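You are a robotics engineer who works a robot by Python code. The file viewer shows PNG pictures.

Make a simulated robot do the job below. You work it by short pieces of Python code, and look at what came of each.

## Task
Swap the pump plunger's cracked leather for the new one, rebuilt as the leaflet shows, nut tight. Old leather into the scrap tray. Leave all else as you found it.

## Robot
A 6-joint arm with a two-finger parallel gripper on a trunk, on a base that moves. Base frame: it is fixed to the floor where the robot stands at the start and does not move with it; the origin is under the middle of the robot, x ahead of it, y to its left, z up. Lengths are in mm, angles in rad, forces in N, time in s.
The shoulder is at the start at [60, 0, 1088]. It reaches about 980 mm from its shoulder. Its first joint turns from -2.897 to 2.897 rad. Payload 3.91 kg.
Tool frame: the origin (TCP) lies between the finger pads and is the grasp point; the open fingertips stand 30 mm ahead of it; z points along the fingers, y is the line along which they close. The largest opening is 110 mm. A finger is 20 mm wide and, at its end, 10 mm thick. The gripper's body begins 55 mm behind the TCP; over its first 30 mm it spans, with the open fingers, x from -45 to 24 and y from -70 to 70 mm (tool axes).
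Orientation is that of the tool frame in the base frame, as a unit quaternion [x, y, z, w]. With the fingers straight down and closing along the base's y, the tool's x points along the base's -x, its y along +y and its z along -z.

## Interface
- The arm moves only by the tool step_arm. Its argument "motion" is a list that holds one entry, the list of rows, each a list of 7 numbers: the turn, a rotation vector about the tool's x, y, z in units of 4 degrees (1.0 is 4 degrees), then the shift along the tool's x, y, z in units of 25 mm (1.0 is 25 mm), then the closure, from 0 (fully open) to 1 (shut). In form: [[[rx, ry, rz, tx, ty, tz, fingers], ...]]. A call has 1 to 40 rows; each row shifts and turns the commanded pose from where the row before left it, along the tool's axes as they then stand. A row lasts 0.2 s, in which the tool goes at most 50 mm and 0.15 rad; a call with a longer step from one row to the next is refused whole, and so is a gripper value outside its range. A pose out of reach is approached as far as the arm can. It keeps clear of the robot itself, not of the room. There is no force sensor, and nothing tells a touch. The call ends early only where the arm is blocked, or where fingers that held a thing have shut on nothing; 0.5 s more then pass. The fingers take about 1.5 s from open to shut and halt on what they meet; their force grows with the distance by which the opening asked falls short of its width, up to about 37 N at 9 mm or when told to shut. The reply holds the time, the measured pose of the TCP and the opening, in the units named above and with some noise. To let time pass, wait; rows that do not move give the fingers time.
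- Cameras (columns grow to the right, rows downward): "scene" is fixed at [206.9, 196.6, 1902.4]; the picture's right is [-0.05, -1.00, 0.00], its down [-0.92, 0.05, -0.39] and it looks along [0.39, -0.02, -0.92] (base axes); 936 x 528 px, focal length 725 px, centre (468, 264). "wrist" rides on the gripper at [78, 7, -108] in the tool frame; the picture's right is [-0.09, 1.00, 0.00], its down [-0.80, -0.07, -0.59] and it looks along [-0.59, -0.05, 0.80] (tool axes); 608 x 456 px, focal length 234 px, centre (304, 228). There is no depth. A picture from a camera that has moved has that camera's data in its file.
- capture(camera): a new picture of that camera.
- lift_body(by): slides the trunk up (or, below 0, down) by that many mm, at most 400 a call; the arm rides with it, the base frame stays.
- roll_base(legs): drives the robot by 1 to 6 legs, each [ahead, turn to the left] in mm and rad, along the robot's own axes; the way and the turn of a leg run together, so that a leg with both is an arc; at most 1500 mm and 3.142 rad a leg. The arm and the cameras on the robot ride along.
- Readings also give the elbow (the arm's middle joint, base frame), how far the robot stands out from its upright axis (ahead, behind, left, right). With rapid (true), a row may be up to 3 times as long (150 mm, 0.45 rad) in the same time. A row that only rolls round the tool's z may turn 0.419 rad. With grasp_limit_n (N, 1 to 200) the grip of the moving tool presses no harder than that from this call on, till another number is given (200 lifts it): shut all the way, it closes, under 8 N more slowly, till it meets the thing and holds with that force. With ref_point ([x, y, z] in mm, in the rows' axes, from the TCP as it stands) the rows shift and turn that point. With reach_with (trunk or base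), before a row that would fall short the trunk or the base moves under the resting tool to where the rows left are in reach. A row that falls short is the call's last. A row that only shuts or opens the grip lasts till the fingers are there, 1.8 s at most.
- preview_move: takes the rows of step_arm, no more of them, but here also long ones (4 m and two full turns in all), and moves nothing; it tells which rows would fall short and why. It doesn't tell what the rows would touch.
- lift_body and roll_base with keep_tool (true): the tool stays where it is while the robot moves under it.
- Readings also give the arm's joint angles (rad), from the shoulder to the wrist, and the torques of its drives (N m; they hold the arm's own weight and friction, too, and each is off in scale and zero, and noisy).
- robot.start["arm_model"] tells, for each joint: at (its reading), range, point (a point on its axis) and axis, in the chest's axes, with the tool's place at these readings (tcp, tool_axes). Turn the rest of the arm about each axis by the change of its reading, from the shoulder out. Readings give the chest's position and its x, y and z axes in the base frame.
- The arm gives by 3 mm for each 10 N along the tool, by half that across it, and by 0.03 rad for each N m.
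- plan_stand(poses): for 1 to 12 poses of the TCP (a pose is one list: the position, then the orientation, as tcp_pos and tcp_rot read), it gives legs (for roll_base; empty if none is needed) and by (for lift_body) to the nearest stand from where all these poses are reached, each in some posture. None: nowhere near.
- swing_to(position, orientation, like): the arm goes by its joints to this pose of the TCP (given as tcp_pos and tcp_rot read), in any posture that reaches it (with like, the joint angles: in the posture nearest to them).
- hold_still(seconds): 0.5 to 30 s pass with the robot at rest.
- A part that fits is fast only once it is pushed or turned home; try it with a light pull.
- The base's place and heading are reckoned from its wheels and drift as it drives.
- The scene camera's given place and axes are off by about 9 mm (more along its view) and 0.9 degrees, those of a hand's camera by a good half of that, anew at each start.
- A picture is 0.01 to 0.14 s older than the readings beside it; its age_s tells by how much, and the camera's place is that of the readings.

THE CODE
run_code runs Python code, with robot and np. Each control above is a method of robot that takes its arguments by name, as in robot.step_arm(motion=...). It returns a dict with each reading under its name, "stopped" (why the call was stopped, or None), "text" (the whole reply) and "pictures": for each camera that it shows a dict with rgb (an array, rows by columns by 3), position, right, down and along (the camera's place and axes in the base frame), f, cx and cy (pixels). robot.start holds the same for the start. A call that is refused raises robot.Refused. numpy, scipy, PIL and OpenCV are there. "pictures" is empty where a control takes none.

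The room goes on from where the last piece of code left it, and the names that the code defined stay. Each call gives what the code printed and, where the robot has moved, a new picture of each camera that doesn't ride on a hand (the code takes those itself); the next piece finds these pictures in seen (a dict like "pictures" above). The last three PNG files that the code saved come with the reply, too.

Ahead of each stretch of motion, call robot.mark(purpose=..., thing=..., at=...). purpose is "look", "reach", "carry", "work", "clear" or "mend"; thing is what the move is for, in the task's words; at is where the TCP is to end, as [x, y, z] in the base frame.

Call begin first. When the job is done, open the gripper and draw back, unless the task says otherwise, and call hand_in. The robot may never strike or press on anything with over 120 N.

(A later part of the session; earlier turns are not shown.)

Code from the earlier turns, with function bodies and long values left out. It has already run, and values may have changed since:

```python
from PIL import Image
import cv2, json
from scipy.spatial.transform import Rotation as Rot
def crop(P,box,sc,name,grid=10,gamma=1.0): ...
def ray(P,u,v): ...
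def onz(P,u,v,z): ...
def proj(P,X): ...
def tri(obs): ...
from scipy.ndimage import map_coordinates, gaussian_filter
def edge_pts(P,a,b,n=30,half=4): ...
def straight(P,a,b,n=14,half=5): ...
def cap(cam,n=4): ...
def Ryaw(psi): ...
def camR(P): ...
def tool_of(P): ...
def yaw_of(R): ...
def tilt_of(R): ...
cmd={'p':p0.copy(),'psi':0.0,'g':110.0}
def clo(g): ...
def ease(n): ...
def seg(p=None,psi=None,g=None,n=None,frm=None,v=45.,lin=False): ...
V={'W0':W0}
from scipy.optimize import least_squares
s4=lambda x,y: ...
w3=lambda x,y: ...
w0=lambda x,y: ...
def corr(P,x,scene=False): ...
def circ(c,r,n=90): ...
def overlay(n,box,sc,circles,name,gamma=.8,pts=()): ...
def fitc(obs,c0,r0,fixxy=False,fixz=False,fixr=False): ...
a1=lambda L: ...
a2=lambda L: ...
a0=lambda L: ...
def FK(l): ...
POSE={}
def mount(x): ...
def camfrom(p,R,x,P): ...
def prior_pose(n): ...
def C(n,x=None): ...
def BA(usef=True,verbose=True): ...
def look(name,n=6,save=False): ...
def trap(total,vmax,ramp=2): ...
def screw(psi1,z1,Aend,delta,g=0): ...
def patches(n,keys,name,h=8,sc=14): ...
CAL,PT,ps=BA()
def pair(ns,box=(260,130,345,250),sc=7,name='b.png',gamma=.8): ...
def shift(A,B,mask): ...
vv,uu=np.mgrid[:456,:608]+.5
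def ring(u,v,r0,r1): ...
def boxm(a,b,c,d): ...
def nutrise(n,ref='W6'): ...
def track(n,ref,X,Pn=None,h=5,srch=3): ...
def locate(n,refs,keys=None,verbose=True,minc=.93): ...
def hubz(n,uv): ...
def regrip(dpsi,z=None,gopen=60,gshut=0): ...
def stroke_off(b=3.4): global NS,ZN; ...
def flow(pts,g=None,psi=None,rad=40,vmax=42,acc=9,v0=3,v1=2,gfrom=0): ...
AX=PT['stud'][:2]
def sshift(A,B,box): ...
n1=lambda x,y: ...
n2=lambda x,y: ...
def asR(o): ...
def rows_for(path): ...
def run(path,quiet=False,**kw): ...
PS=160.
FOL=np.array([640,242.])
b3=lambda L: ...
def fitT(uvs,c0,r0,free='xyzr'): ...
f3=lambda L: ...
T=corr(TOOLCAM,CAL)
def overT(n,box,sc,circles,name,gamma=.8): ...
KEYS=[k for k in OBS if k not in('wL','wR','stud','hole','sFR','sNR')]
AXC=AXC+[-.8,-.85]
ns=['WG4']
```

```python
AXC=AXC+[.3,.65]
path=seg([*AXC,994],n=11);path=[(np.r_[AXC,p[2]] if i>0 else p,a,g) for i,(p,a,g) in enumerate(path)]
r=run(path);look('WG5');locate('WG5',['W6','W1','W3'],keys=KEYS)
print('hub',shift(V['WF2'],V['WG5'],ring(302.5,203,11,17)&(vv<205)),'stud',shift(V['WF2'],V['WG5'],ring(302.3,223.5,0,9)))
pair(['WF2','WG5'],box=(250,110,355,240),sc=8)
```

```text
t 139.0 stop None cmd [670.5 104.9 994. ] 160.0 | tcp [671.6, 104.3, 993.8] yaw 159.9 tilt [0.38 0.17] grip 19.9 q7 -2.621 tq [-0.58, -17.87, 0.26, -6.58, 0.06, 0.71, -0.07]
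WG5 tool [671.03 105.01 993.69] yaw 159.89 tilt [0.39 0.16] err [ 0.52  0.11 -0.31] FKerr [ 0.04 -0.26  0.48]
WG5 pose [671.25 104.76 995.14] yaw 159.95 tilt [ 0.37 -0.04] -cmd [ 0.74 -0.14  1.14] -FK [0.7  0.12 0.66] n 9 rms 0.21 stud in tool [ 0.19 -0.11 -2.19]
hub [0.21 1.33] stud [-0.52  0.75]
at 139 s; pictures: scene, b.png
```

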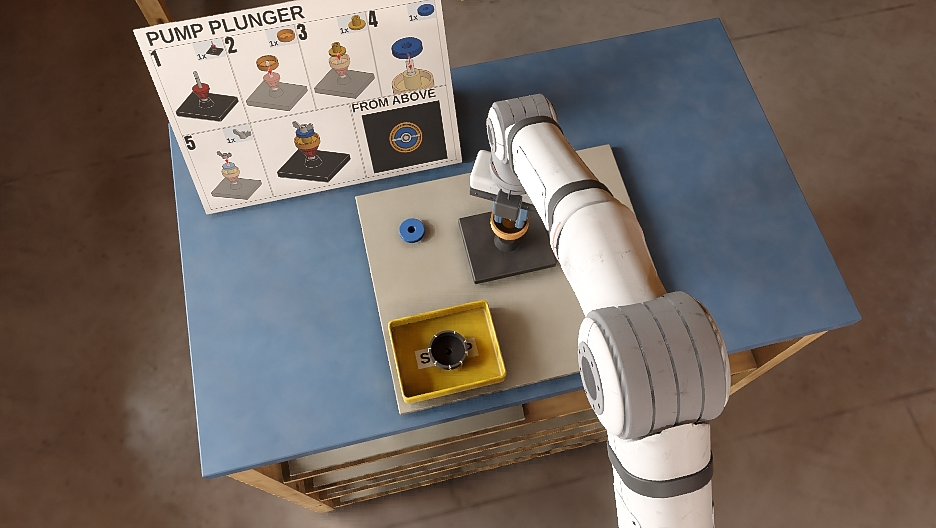

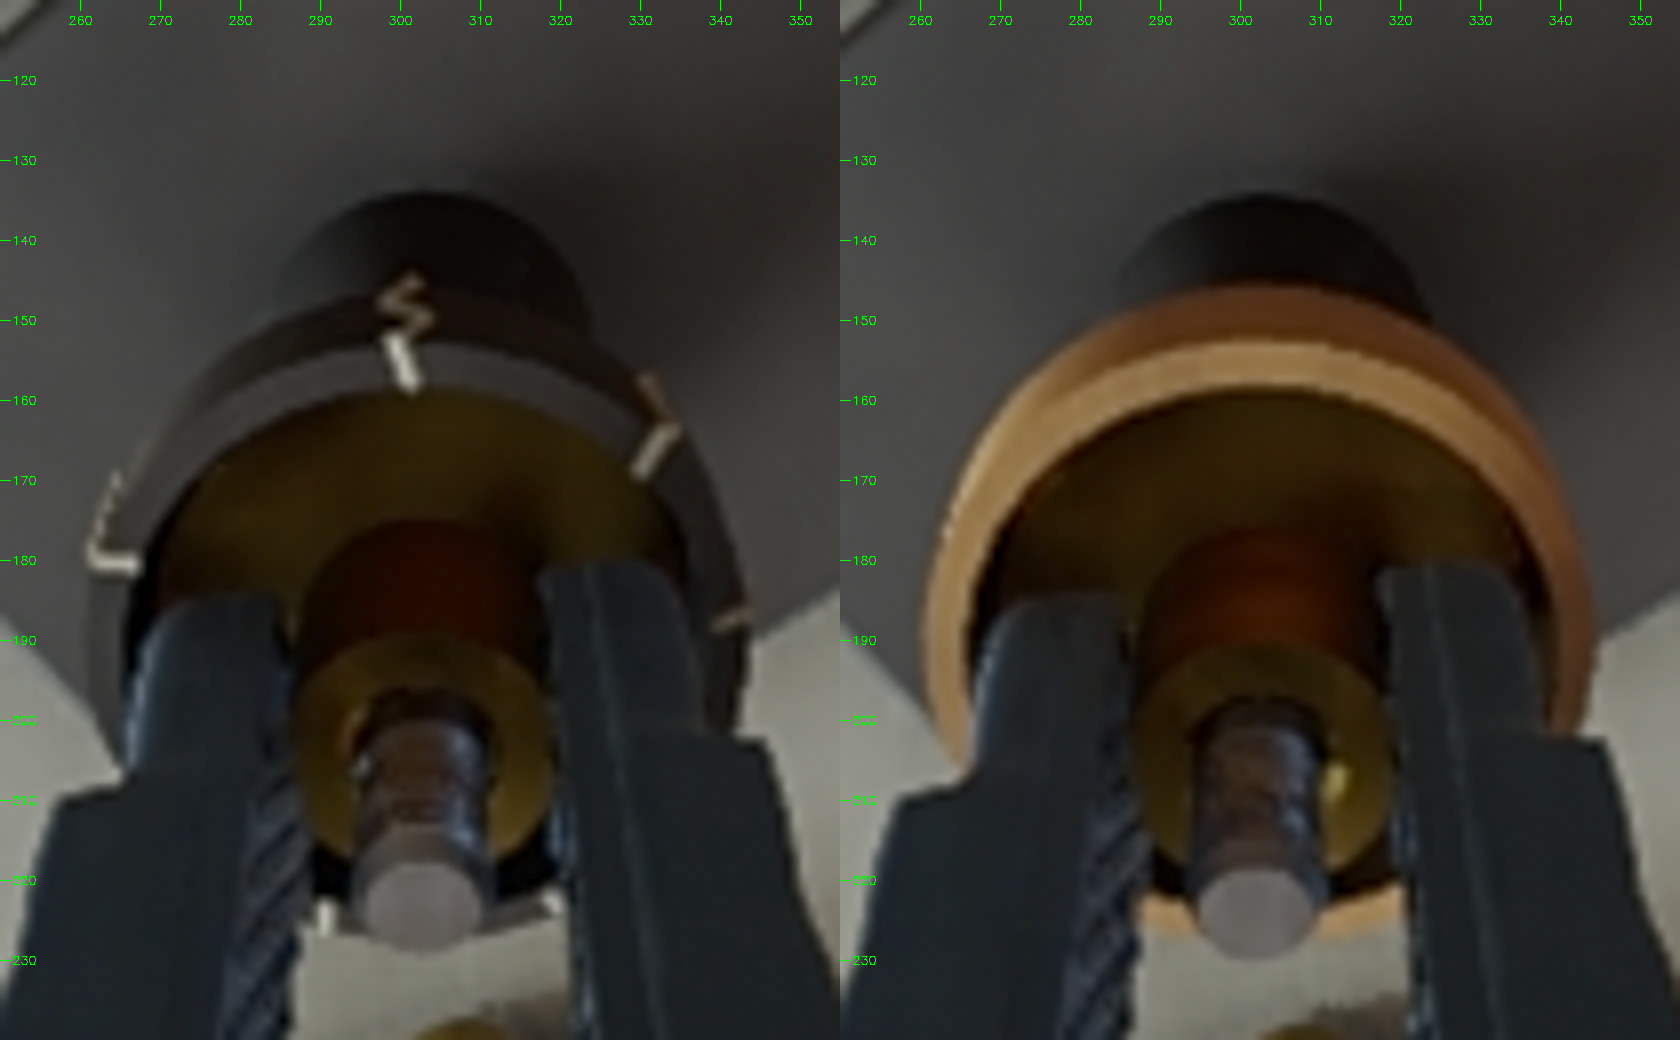

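```python
robot.mark(purpose='clear',thing='brass follower',at=[671,105,1050])
q=cmd['p']+[0,0,2.6]
r=run([(q,PS,0),(q,PS,32)])
WAS=np.array([702,250.5])
robot.mark(purpose='reach',thing='blue washer',at=[702.5,251,903])
r=run(flow([[*AXC,1062],[*WAS,1055],[*WAS,905.2]],g=54,gfrom=22,rad=[(22,45),(70,80)],acc=7,v1=1));look('WH1')
overT('WH1',(240,130,370,250),8,[([0,0,22],19.3),([0,0,22],6.3),([0,0,31],19.3)],'b.png');
print(shift(V['WW4'],V['WH1'],ring(302.5,202,0,26)),'mFL',shift(V['WW4'],V['WH1'],boxm(118,152,138,170)),'plate',shift(V['WW4'],V['WH1'],boxm(408,122,432,150)),'blk',shift(V['WW4'],V['WH1'],boxm(88,55,108,75)))
```

```text
t 139.9 stop None cmd [670.5 104.9 996.6] 160.0 | tcp [669.2, 106.8, 994.9] yaw 160.0 tilt [0.31 0.41] grip 31.5 q7 -2.623 tq [1.99, -19.88, 0.32, -8.78, -0.8, 0.2, -0.11]
t 143.3 stop None cmd [702.  250.5 905.2] 160.0 | tcp [702.7, 249.7, 902.8] yaw 160.1 tilt [0.36 0.05] grip 54.1 q7 -2.421 tq [-0.34, -25.42, 0.28, -9.36, -0.14, -0.01, -0.06]
WH1 tool [702.26 250.06 903.19] yaw 160.05 tilt [0.28 0.05] err [ 0.26 -0.44 -2.01] FKerr [ 0.47 -0.73 -1.25]
[-2.8  -2.02] mFL [-1.02  0.48] plate [-2.79 -0.3 ] blk [-1.38  1.62]
at 143 s; pictures: scene, b.png
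```

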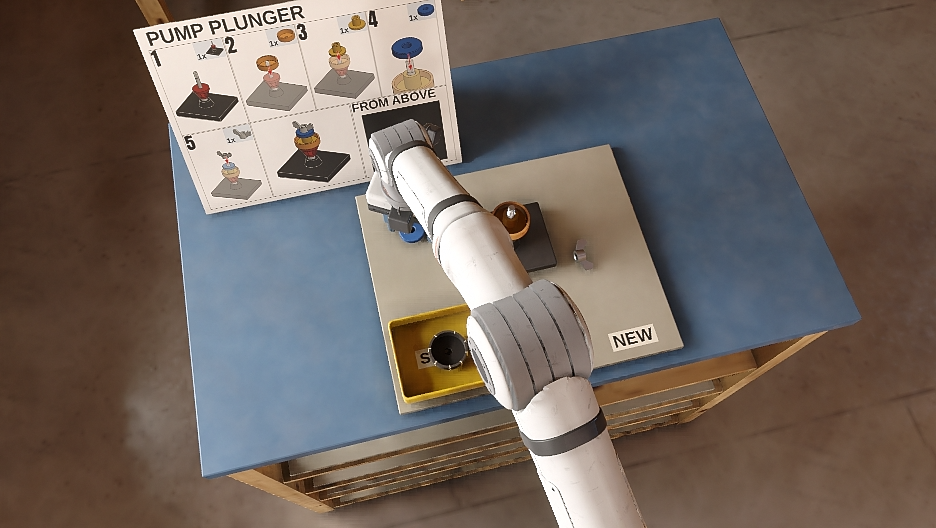

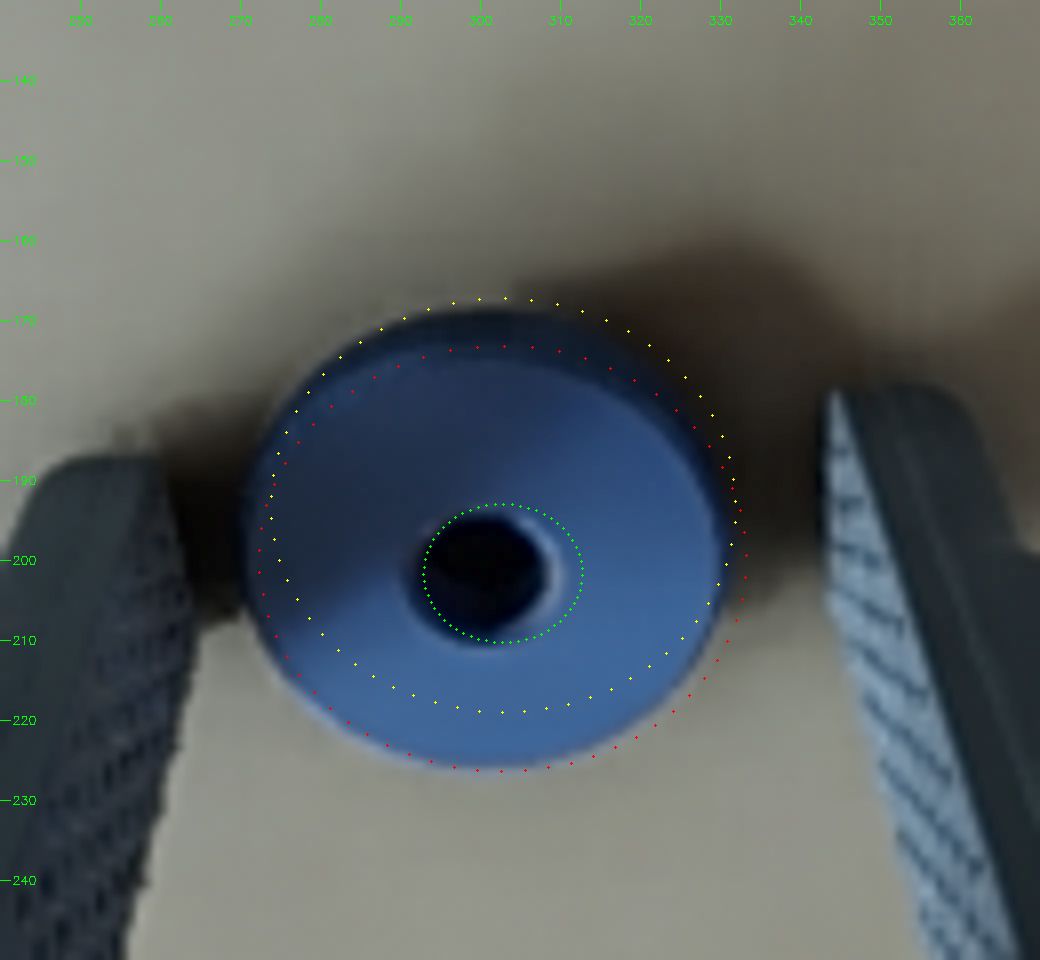

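```python
robot.mark(purpose='carry',thing='blue washer',at=[671.8,104.8,1009])
r=run([(cmd['p'],PS,0)]);look('WH2')
AXC=AX+[-.1,-.2]
r=run(flow([[*WAS,1070],[*AXC,1064],[*AXC,1036.5]],rad=[(100,75),(55,18)],acc=7,v1=1))
look('WH3');locate('WH3',['W6','W1','W3'],keys=KEYS)
def edgefitT(n,c0,r0,angs,half=2.0):
    P=V[n];img=gaussian_filter(P['rgb'].astype(np.float32),(.5,.5,0));out=[];ss=np.arange(-half,half+.01,.05)
    cc=proj(T,c0)
    for a in np.radians(angs):
        q=proj(T,np.array(c0)+r0*np.array([np.cos(a),np.sin(a),0]));nr=(q-cc)/np.linalg.norm(q-cc);Q=q+ss[:,None]*nr
        pr=np.stack([map_coordinates(img[100:270,230:380,k],[Q[:,1]-.5-100,Q[:,0]-.5-230],order=3) for k in range(3)],1)
        out.append(Q[np.argmax(np.linalg.norm(np.gradient(pr,axis=0),axis=1))])
    return out
for n,c in (('WW3',[-.7,0,21.3]),('WH3',[-.5,0,23.2])):
    e1=edgefitT(n,c,19.3,np.arange(125,236,5));e2=edgefitT(n,np.array(c)+[0,0,8.5],19.3,np.arange(-45,46,5))
    print(n,'far top edge',fitT(e1,c,19.3,'xy'),'near bottom edge',fitT(e2,np.array(c)+[0,0,8.5],19.3,'xy'))
pair(['WW3','WH3'],box=(250,120,355,240),sc=8)
```

```text
t 144.6 stop None cmd [702.  250.5 905.2] 160.0 | tcp [702.5, 250.0, 902.8] yaw 160.1 tilt [0.36 0.05] grip 38.3 q7 -2.421 tq [-0.18, -25.12, 0.35, -10.05, -0.08, 0.13, -0.09]
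WH2 tool [702.06 250.35 903.19] yaw 160.06 tilt [0.28 0.05] err [ 0.06 -0.15 -2.01] FKerr [ 0.47 -0.73 -1.25]
t 147.9 stop None cmd [ 671.4  104.6 1036.5] 160.0 | tcp [673.0, 105.3, 1034.1] yaw 160.1 tilt [0.25 0.07] grip 38.3 q7 -2.623 tq [-0.32, -21.35, 0.37, -9.9, -0.17, -0.02, -0.06]
WH3 tool [ 672.21  106.28 1034.23] yaw 160.04 tilt [0.22 0.04] err [ 0.86  1.68 -2.27] FKerr [ 0.85  0.42 -2.76]
WH3 pose [ 673.06  105.65 1034.2 ] yaw 160.12 tilt [-0.08 -0.01] -cmd [ 1.7   1.06 -2.3 ] -FK [0.85 0.64 0.46] n 10 rms 0.65 stud in tool [-1.17  1.33 36.88]
WW3 far top edge (array([-1.28,  0.04, 21.3 , 19.3 ]), 0.33) near bottom edge (array([-0.84, -0.41, 29.8 , 19.3 ]), 0.18)
WH3 far top edge (array([-1.43,  0.21, 23.2 , 19.3 ]), 0.33) near bottom edge (array([-0.7,  0. , 31.7, 19.3]), 0.64)
at 148 s; pictures: scene, b.png
```

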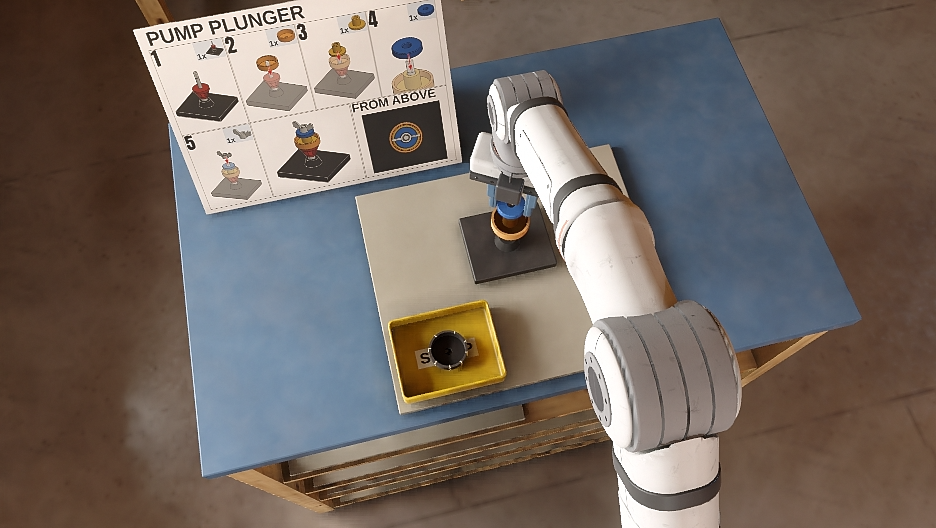

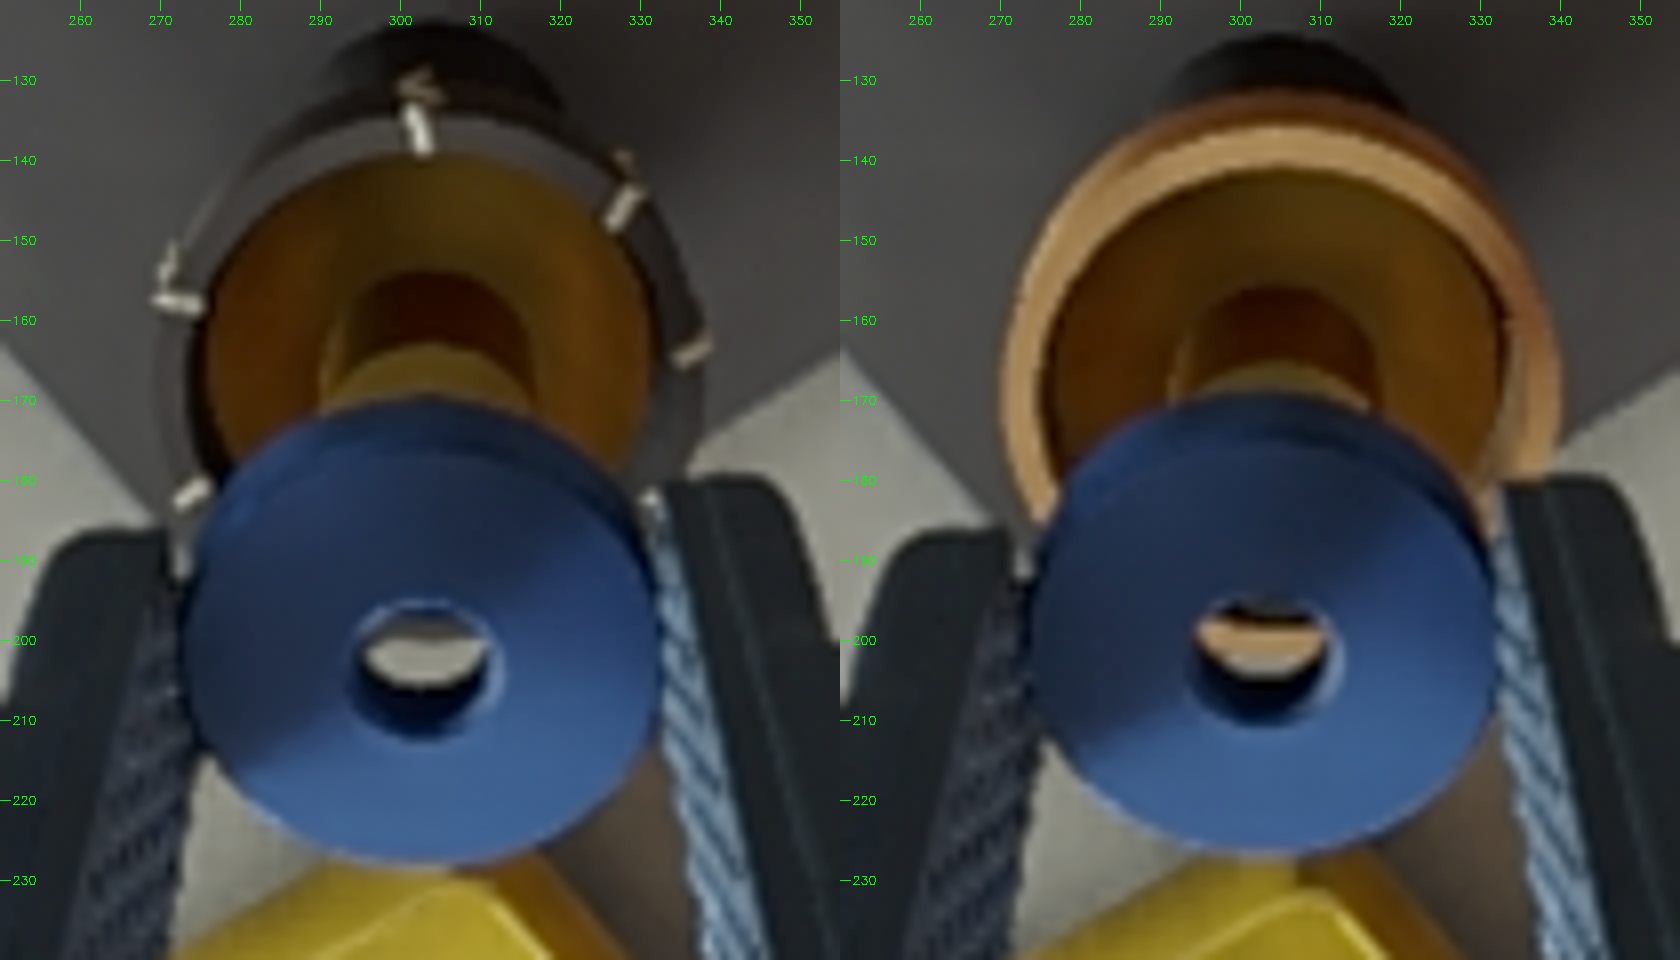

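```python
AXC=AXC+[-.45,-.6]
r=run([([*(AXC+[.15,.2]),1035.7],PS,0),([*AXC,1034.3],PS,0),([*AXC,1032.5],PS,0),([*AXC,1030.5],PS,0),([*AXC,1028.5],PS,0),([*AXC,1027.2],PS,0)]);look('WH4');locate('WH4',['W6','W1','W3'],keys=KEYS)
ns=['WH4']
if r['joint torques'][1]<-18.5:
    p,R=POSE['WH4'];e=(np.r_[AX,0]-(p+R.apply([-.8,0,28])))[:2];print(e);AXC=AXC+.7*e
    r=run(seg([*AXC,1009.3],n=7));look('WH5');locate('WH5',['W6','W1','W3'],keys=KEYS);ns+=['WH5']
pair(ns+['WW2'],box=(260,120,345,240),sc=7)
```

```text
t 149.2 stop None cmd [ 670.9  104.  1027.2] 160.0 | tcp [671.9, 105.4, 1027.9] yaw 160.0 tilt [0.58 0.01] grip 38.3 q7 -2.623 tq [-0.6, -16.98, 0.31, -5.99, -0.01, 0.46, -0.06]
WH4 tool [ 671.78  105.75 1028.08] yaw 159.98 tilt [0.58 0.07] err [0.87 1.76 0.88] FKerr [-0.58  0.66  1.03]
WH4 pose [ 671.75  104.44 1029.07] yaw 160.08 tilt [0.28 0.04] -cmd [0.85 0.44 1.87] -FK [ 1.42 -0.22  0.83] n 10 rms 0.44 stud in tool [-0.54 -0.16 31.74]
at 149 s; pictures: scene, b.png
```

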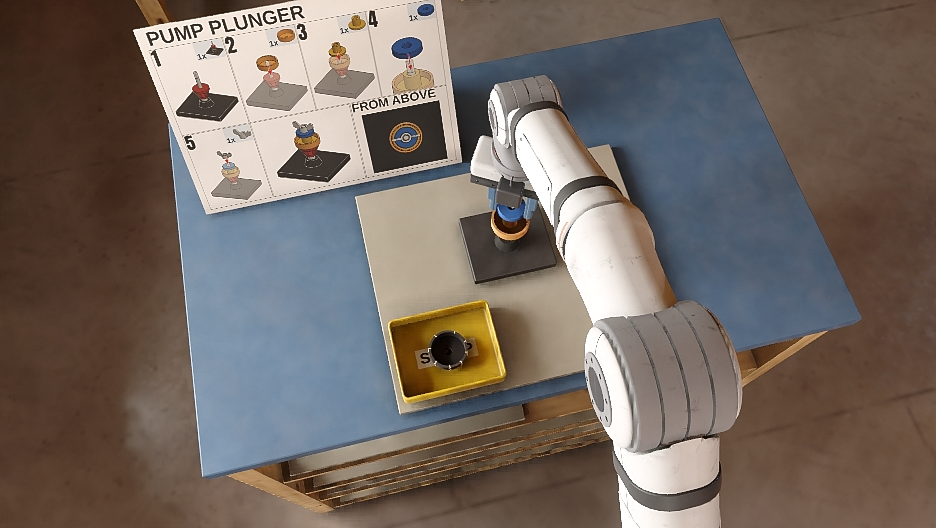

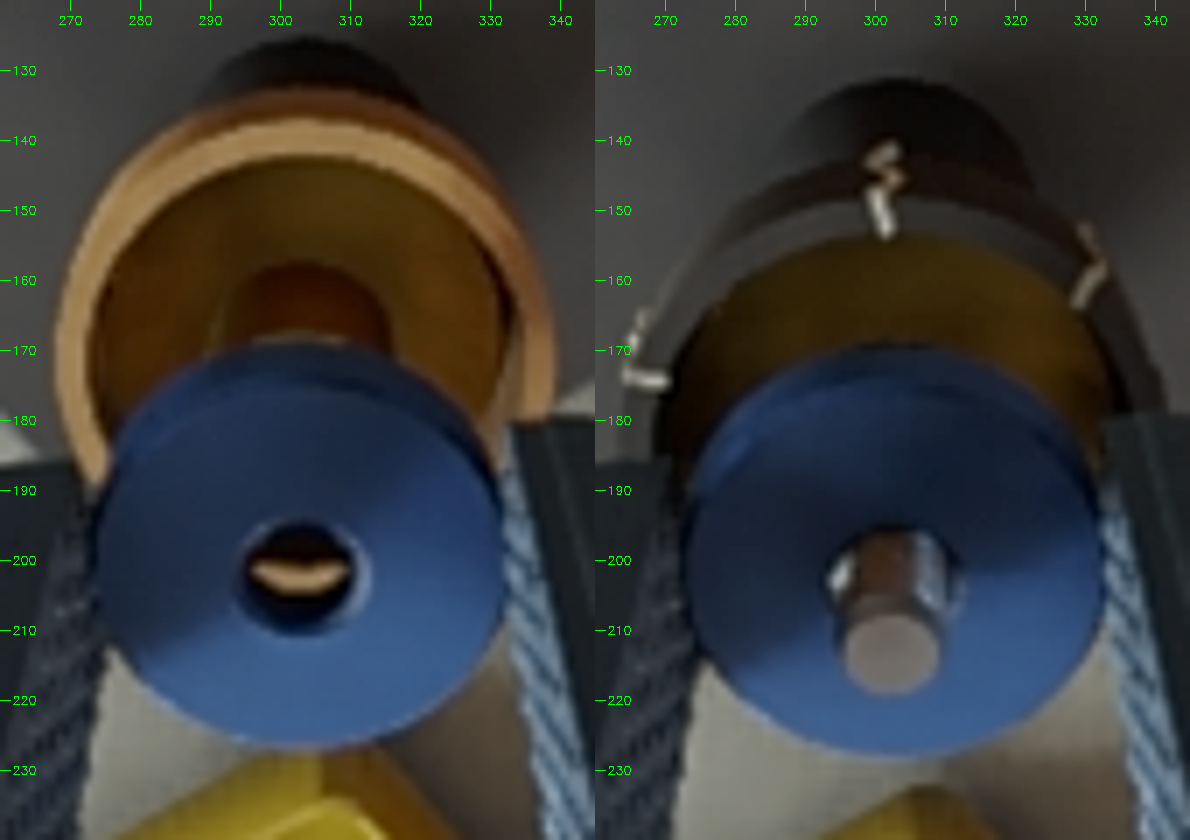

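```python
a=overT('WH4',(285,183,320,218),22,[([-.8,0,23.2],6.3),([-.8,0,24],5.4),([-.8,0,30.6],5.4),([-.54,-.16,30.8],4.2)],'a.png',gamma=.5)
b=overT('WH3',(285,183,320,218),22,[([-.8,0,23.2],6.3),([-.8,0,24],5.4),([-.8,0,30.6],5.4),([-1.17,1.33,36],4.2)],'a.png',gamma=.5)
Image.fromarray(np.hstack([a,b])).save('a.png')
print(V['WH4']['rgb'][195:210,301:304,0].mean(1).round(0))
print('in-hand change',shift(V['WH3'],V['WH4'],ring(302.5,202,12,34)&(vv>212)&(abs(uu-302)<18)))
```

```text
[  3.   4.   6.   6.   7.  30.  87. 137. 127.  54.   4.   3.   1.   0.
   1.]
in-hand change [0.01 0.13]
at 149 s; pictures: a.png
```

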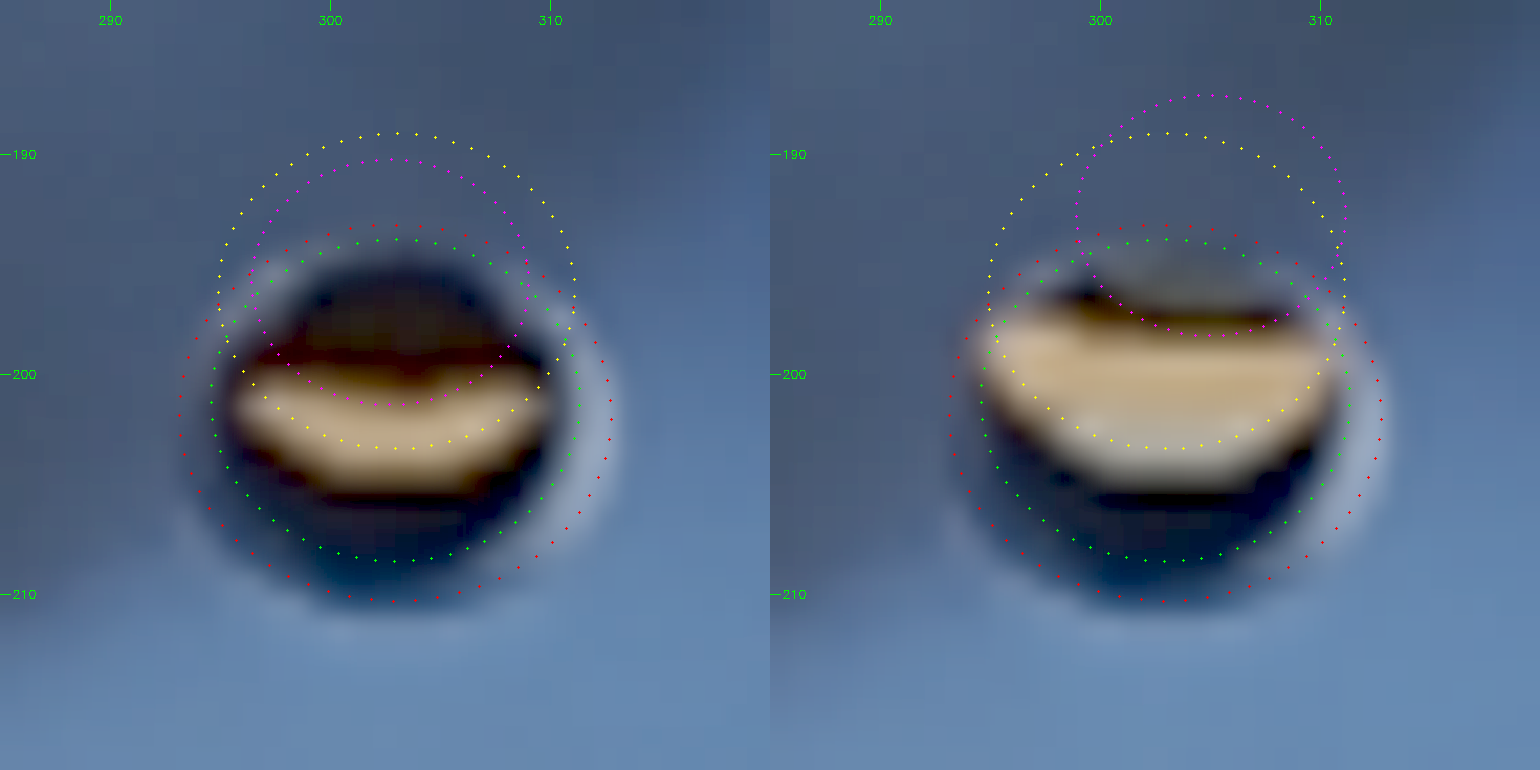

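```python
AXC=AXC+1.05*np.array([.94,-.342])
r=run([([*(AXC-[.7,-.25]),1029.6],PS,0),([*AXC,1030.5],PS,0),([*AXC,1030],PS,0),([*AXC,1028.5],PS,0),([*AXC,1027],PS,0)]);look('WH4b');locate('WH4b',['W6','W1','W3'],keys=KEYS)
ns=['WH4b']
if r['joint torques'][1]<-19:
    p,R=POSE['WH4b'];e=(np.r_[AX,0]-(p+R.apply([-1.4,0,28])))[:2];print(e);AXC=AXC+.6*e
    r=run(seg([*AXC,1008.8],n=7));look('WH5');locate('WH5',['W6','W1','W3'],keys=KEYS);ns+=['WH5']
pair(ns+['WW2'],box=(260,120,345,240),sc=7)
```

```text
t 150.5 stop None cmd [ 671.9  103.6 1027. ] 160.0 | tcp [672.3, 103.6, 1025.1] yaw 160.1 tilt [0.13 0.09] grip 38.3 q7 -2.625 tq [-0.27, -21.12, 0.34, -10.38, -0.23, 0.16, -0.06]
WH4b tool [ 671.42  104.54 1025.01] yaw 160.03 tilt [0.09 0.1 ] err [-0.48  0.9  -1.99] FKerr [ 0.07  0.66 -2.35]
WH4b pose [ 672.37  104.23 1025.26] yaw 160.10 tilt [ 0.12 -0.07] -cmd [ 0.48  0.6  -1.74] -FK [ 0.41 -0.07  0.61] n 9 rms 0.18 stud in tool [-1.12 -0.23 27.93]
[0.34512551 0.1175404 ]
t 152.0 stop None cmd [ 672.1  103.7 1008.8] 160.0 | tcp [673.3, 104.6, 1008.9] yaw 160.1 tilt [0.25 0.07] grip 38.3 q7 -2.625 tq [1.53, -18.87, 0.24, -7.21, -0.53, -0.12, -0.1]
WH5 tool [ 672.26  104.94 1008.63] yaw 160.03 tilt [0.19 0.06] err [ 0.16  1.23 -0.17] FKerr [-0.24  0.68  0.32]
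WH5 pose [ 672.55  104.43 1009.81] yaw 160.08 tilt [ 0.19 -0.1 ] -cmd [0.45 0.72 1.01] -FK [0.69 0.05 0.7 ] n 9 rms 0.18 stud in tool [-1.2   0.02 12.48]
at 152 s; pictures: scene, b.png
```

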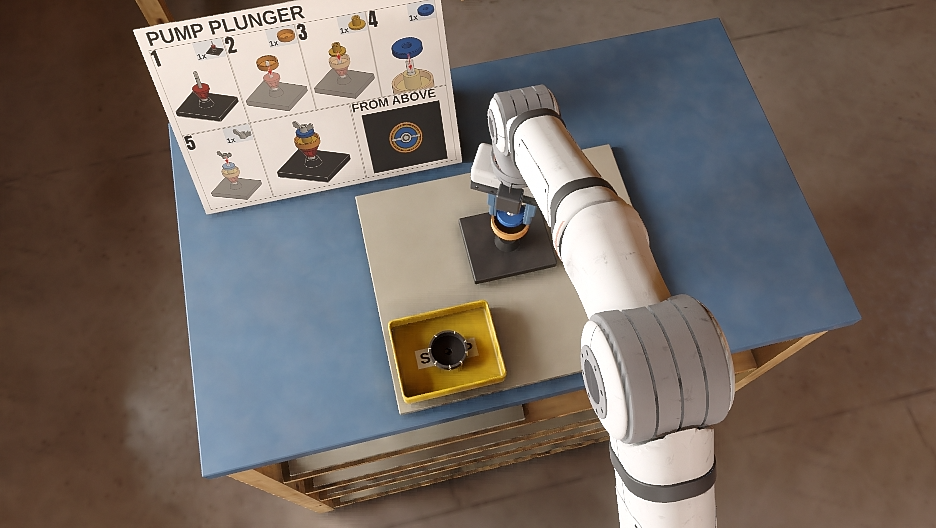

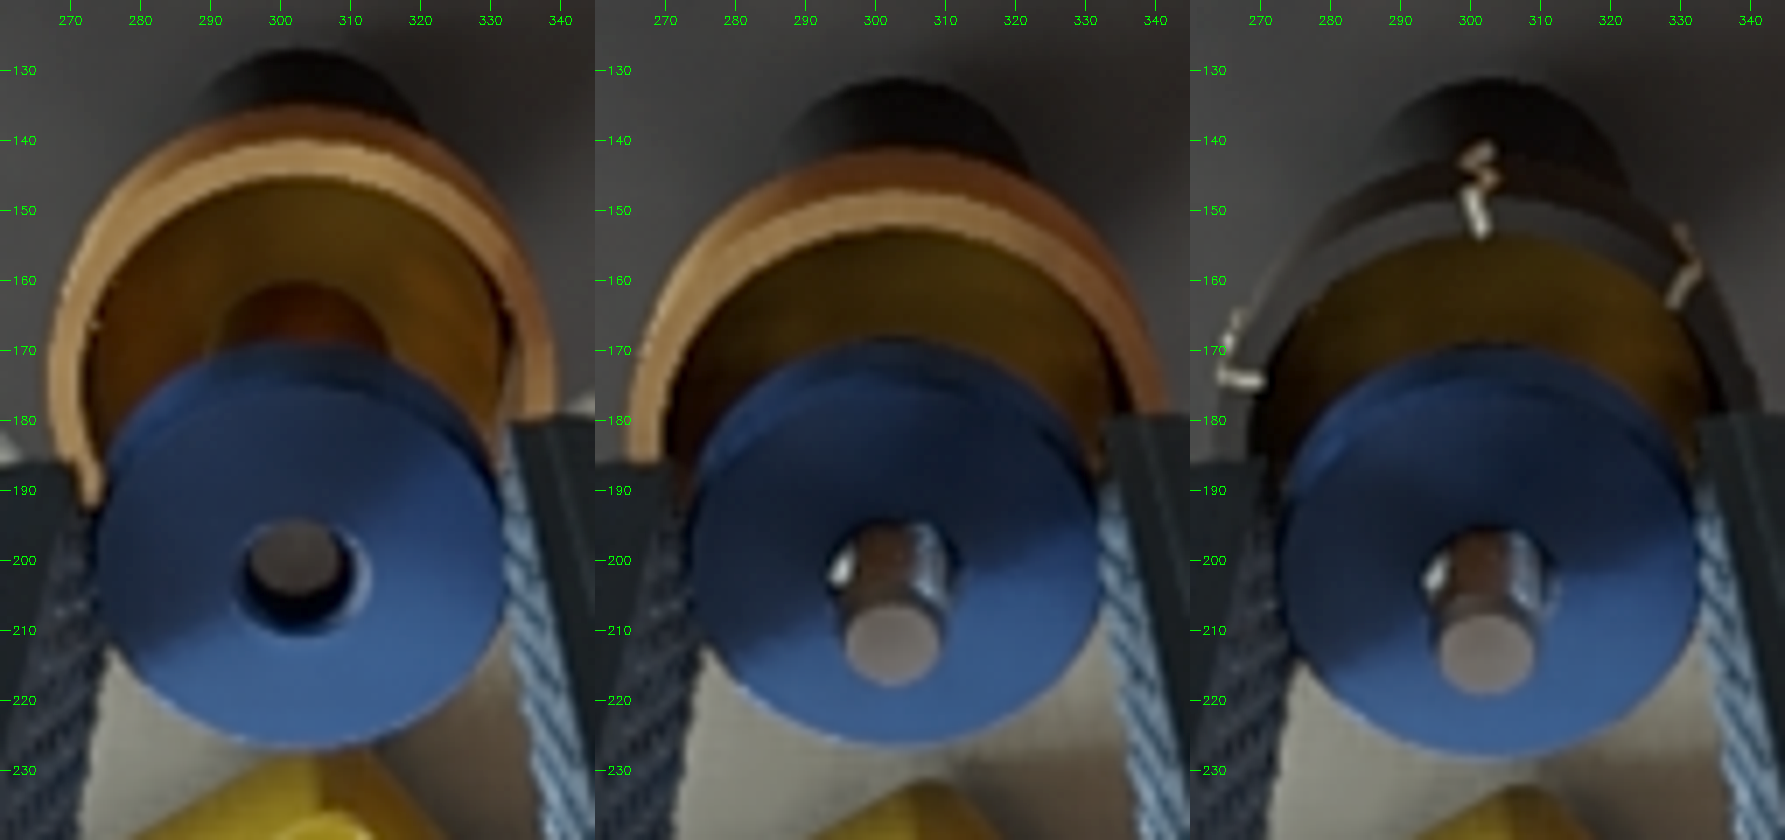

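```python
V['S6']=cap('scene',8);print('nut moved?',sshift(V['S3'],V['S6'],(570,236,596,273)))
a=crop(V['WM1'],(90,60,215,165),8,'/tmp/t.jpg',grid=10,gamma=.7);b=crop(V['WH5'],(395,85,455,155),12,'/tmp/t.jpg',grid=10,gamma=.7);Image.fromarray(np.hstack([a,b])).save('a.png')
ob=locate('WM1',['W6','W1'],keys=['mNR','bNR','bNL','nFL'],minc=.8)
for k,uv,c in ob: print(k,(proj(C('WM1'),PT[k])-uv).round(2),round(c,3))
```

```text
nut moved? [-0.18  6.67]
WM1 pose [569.85 -59.78 903.58] yaw 160.19 tilt [0.14 0.08] -cmd [ 0.25  0.42 -0.22] -FK [ 0.83 -0.39  1.08] n 2 rms 0.18 stud in tool [  40.   -189.48  -93.26]
mNR [ 0.07 -0.23] 0.923
nFL [-0.08  0.25] 0.903
at 152 s; pictures: a.png
```

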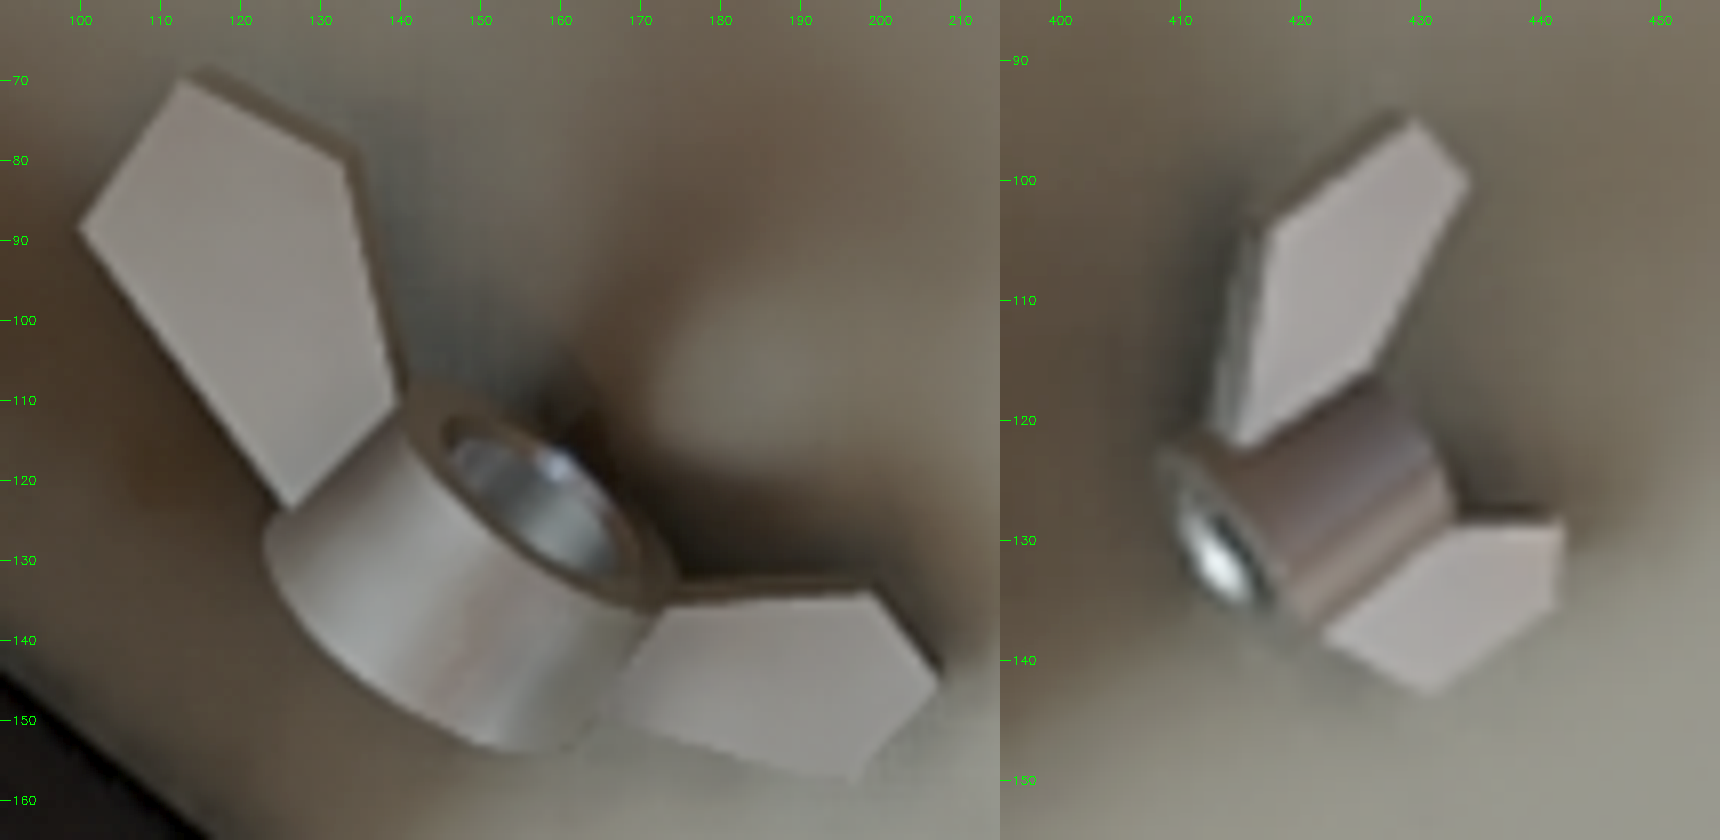

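```python
m1=lambda x,y:(90+x/8,60+y/8);m2=lambda x,y:(395+(x-1000)/12,85+y/12)
# wing A (+a), wing B (-a); vertices: root-low, low, tip, top, root-top
NO={'WM1':{1:[m1(292,512),m1(77,228),m1(183,78),m1(342,165),m1(399,408)],-1:[None,m1(852,782),m1(941,682),m1(869,590),m1(668,606)]},
'WH5':{1:[m2(1237,452),m2(1273,234),m2(1415,118),m2(1472,182),m2(1372,370)],-1:[None,m2(1430,697),m2(1558,603),m2(1565,521),None]},
'WN1':{1:[n1(250,452),n1(306,236),n1(482,174),n1(527,242),n1(410,398)],-1:[None,n1(423,742),n1(574,680),n1(592,598),None]},
'S3':{1:[None,n2(1118,203),n2(1253,162),n2(1298,225),None],-1:[None,n2(1272,722),n2(1408,692),n2(1400,603),None]}}
Rn0=Rot.from_matrix(np.array([[.978,.208,0],[0,0,1],[.208,-.978,0]]).T)
def res(x):
    R=Rot.from_rotvec(x[3:6])*Rn0;W=x[6:].reshape(5,2);out=[[(W[4,1]-13)*10]]
    for n,d in NO.items():
        P=C(n)
        for s,L in d.items():
            for w,uv in zip(W,L):
                if uv: out.append((proj(P,x[:3]+R.apply([s*w[0],2,w[1]]))-uv)*(1 if n!='S3' else .7))
    return np.concatenate(out)
s=least_squares(res,np.r_[642,0,880,0,0,0,10,2,23,10,24,22,17,24,9,13]);x=s.x
PN=x[:3];RN=Rot.from_rotvec(x[3:6])*Rn0;WG=x[6:].reshape(5,2)
print(PN.round(2),'\n',RN.as_matrix().T.round(3),'\n',WG.round(2),np.std(s.fun))
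def nutlines(p,R):
    L=[]
    for s in (1,-1):
        for b in (2,-2): L.append(p+R.apply([[s*a,b,c] for a,c in WG]))
    for c,r in ((0,10),(13,9),(13,5.5)): q=circ([0,0,c],r,36);L.append(p+R.apply(np.r_[q,q[:1]]))
    return L
print('lowest',[round(l[:,2].min(),2) for l in nutlines(PN,RN)])
def overL(n,box,sc,lines,name,P=None,gamma=.7):
    P=C(n) if P is None else P;a=crop(V[n],box,sc,name,gamma=gamma)
    for l in lines: cv2.polylines(a,[((proj(P,l)-box[:2])*sc).round().astype(np.int32)],False,(255,0,0),1)
    Image.fromarray(a).save(name);return a
a=overL('WM1',(90,60,215,165),6,nutlines(PN,RN),'a.png');b=overL('WH5',(395,85,455,155),9,nutlines(PN,RN),'a.png');c=overL('S6',(565,232,600,277),14,nutlines(PN,RN),'a.png');Image.fromarray(np.hstack([a,b,c])).save('a.png')
```

```text
[641.3    1.05 881.06] 
 [[ 0.941  0.217  0.261]
 [-0.236 -0.133  0.963]
 [ 0.243 -0.967 -0.074]] 
 [[ 9.53  2.54]
 [24.2   9.87]
 [23.98 21.15]
 [16.81 23.22]
 [ 8.55 13.  ]] 0.39870701674314657
lowest [np.float64(884.26), np.float64(880.41), np.float64(875.18), np.float64(871.33), np.float64(871.13), np.float64(871.16), np.float64(874.64)]
at 152 s; pictures: a.png
```

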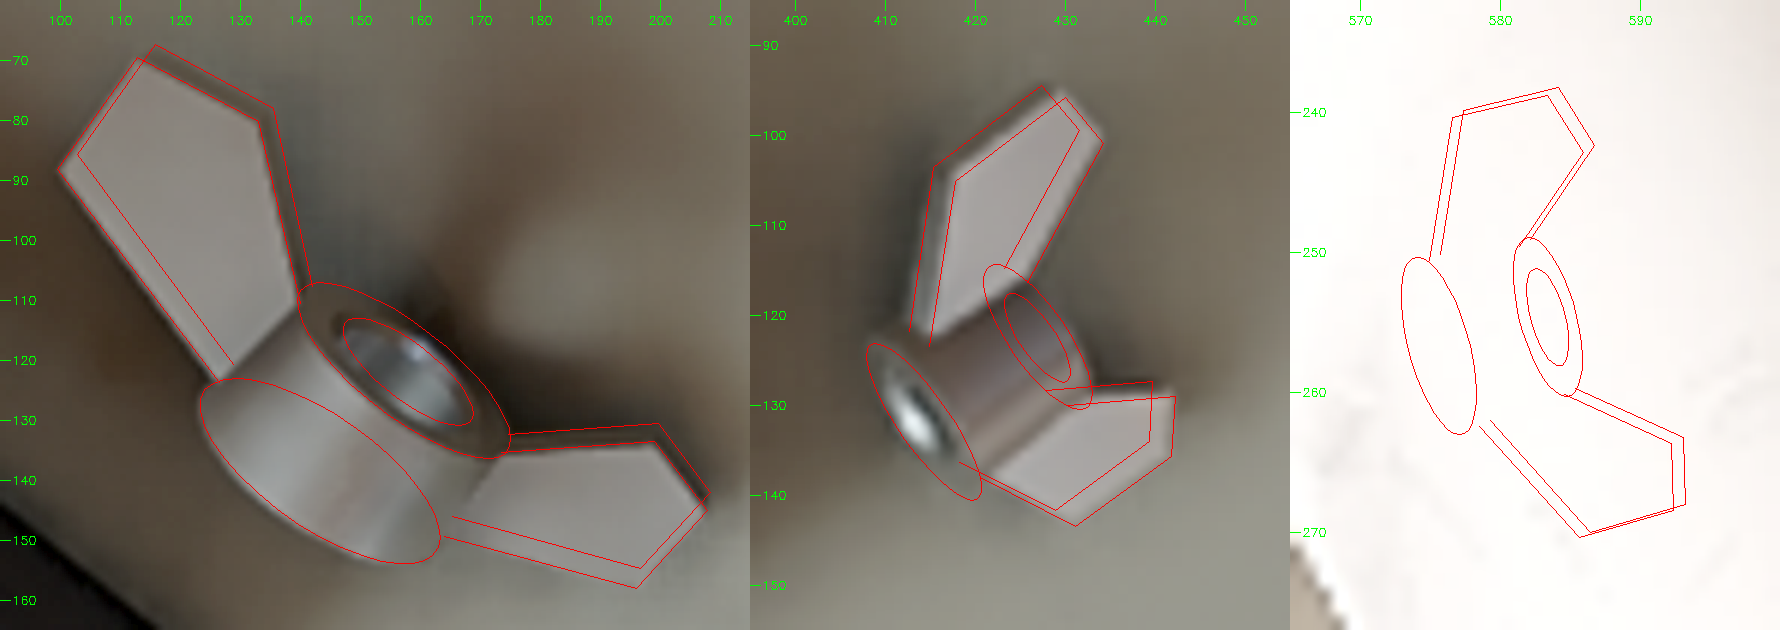

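```python
def flowR(pts,R1,g=None,i0=0,i1=0,**kw):
    path=flow(pts,g=g,**kw);R=cmd['R'];w=(R.inv()*R1).as_rotvec();n=len(path)-i0-i1
    ww=np.ones(n);rp=min(3,n//2)
    for i in range(rp): ww[i]=ww[-1-i]=(i+1)/(rp+1)
    f=np.r_[np.zeros(i0),np.cumsum(ww)/ww.sum(),np.ones(i1)]
    print('rows',len(path),'max turn',np.degrees(np.linalg.norm(w))/ww.sum())
    return [(p,R*Rot.from_rotvec(w*s),g) for (p,_,g),s in zip(path,f)]
ch=RN.as_matrix()[:,2].copy();ch[2]=0;ch/=np.linalg.norm(ch)
PSN=np.degrees(np.arctan2(-ch[1],-ch[0]));AL=46
RP=Ryaw(PSN)*Rot.from_euler('y',-AL,degrees=True)
K1=PN+17.3*ch;K1[2]=871.5
PP=K1-RP.apply([10,0,30]);print(PSN,PP)
OFF=np.array([.5,.3,-1.8])
robot.mark(purpose='clear',thing='blue washer',at=[672,104,1050])
q=cmd['p']+[0,0,2]
r=run([(q,PS,0),(q,PS,64)])
tgt=PP-OFF+[0,0,7]
path=flowR([[*AXC,1062],[tgt[0],tgt[1],1045],tgt],RP,i0=3,i1=2,rad=[(22,45),(60,70)],acc=5,vmax=28,v1=1)
robot.mark(purpose='mend',thing='wing nut',at=[float(v) for v in PP.round(1)])
r=run(path);look('WP1')
overL('WP1',(190,100,420,270),7,nutlines(PN,RN),'a.png');crop(V['WP1'],(0,0,608,300),3,'b.png',grid=20,gamma=.8);
print(r['joint angles'])
```

```text
104.12951572493485 [649.09190348 -29.92235433 899.53314912]
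t 153.1 stop None cmd [ 672.1  103.7 1010.8] 160.0 | tcp [671.8, 104.1, 1009.0] yaw 160.1 tilt [0.27 0.19] grip 64.2 q7 -2.625 tq [-0.06, -21.76, 0.32, -10.09, -0.09, 0.15, -0.08]
rows 17 max turn 7.907945685937553
t 156.8 stop None cmd [648.6 -30.2 908.3] 104.1 | tcp [648.1, -30.6, 905.6] yaw 104.4 tilt [-9.79 39.96] grip 64.2 q7 -2.447 tq [0.1, -23.57, 0.25, -8.46, 0.49, 0.85, -0.1]
WP1 tool [648.39 -30.14 906.21] yaw 104.40 tilt [-9.8 40. ] err [-0.21  0.09 -2.12] FKerr [-0.66 -0.11 -2.28]
[0.272, 0.986, 0.0, 1.349, 0.698, 1.344, -2.447]
at 157 s; pictures: scene, a.png, b.png
```

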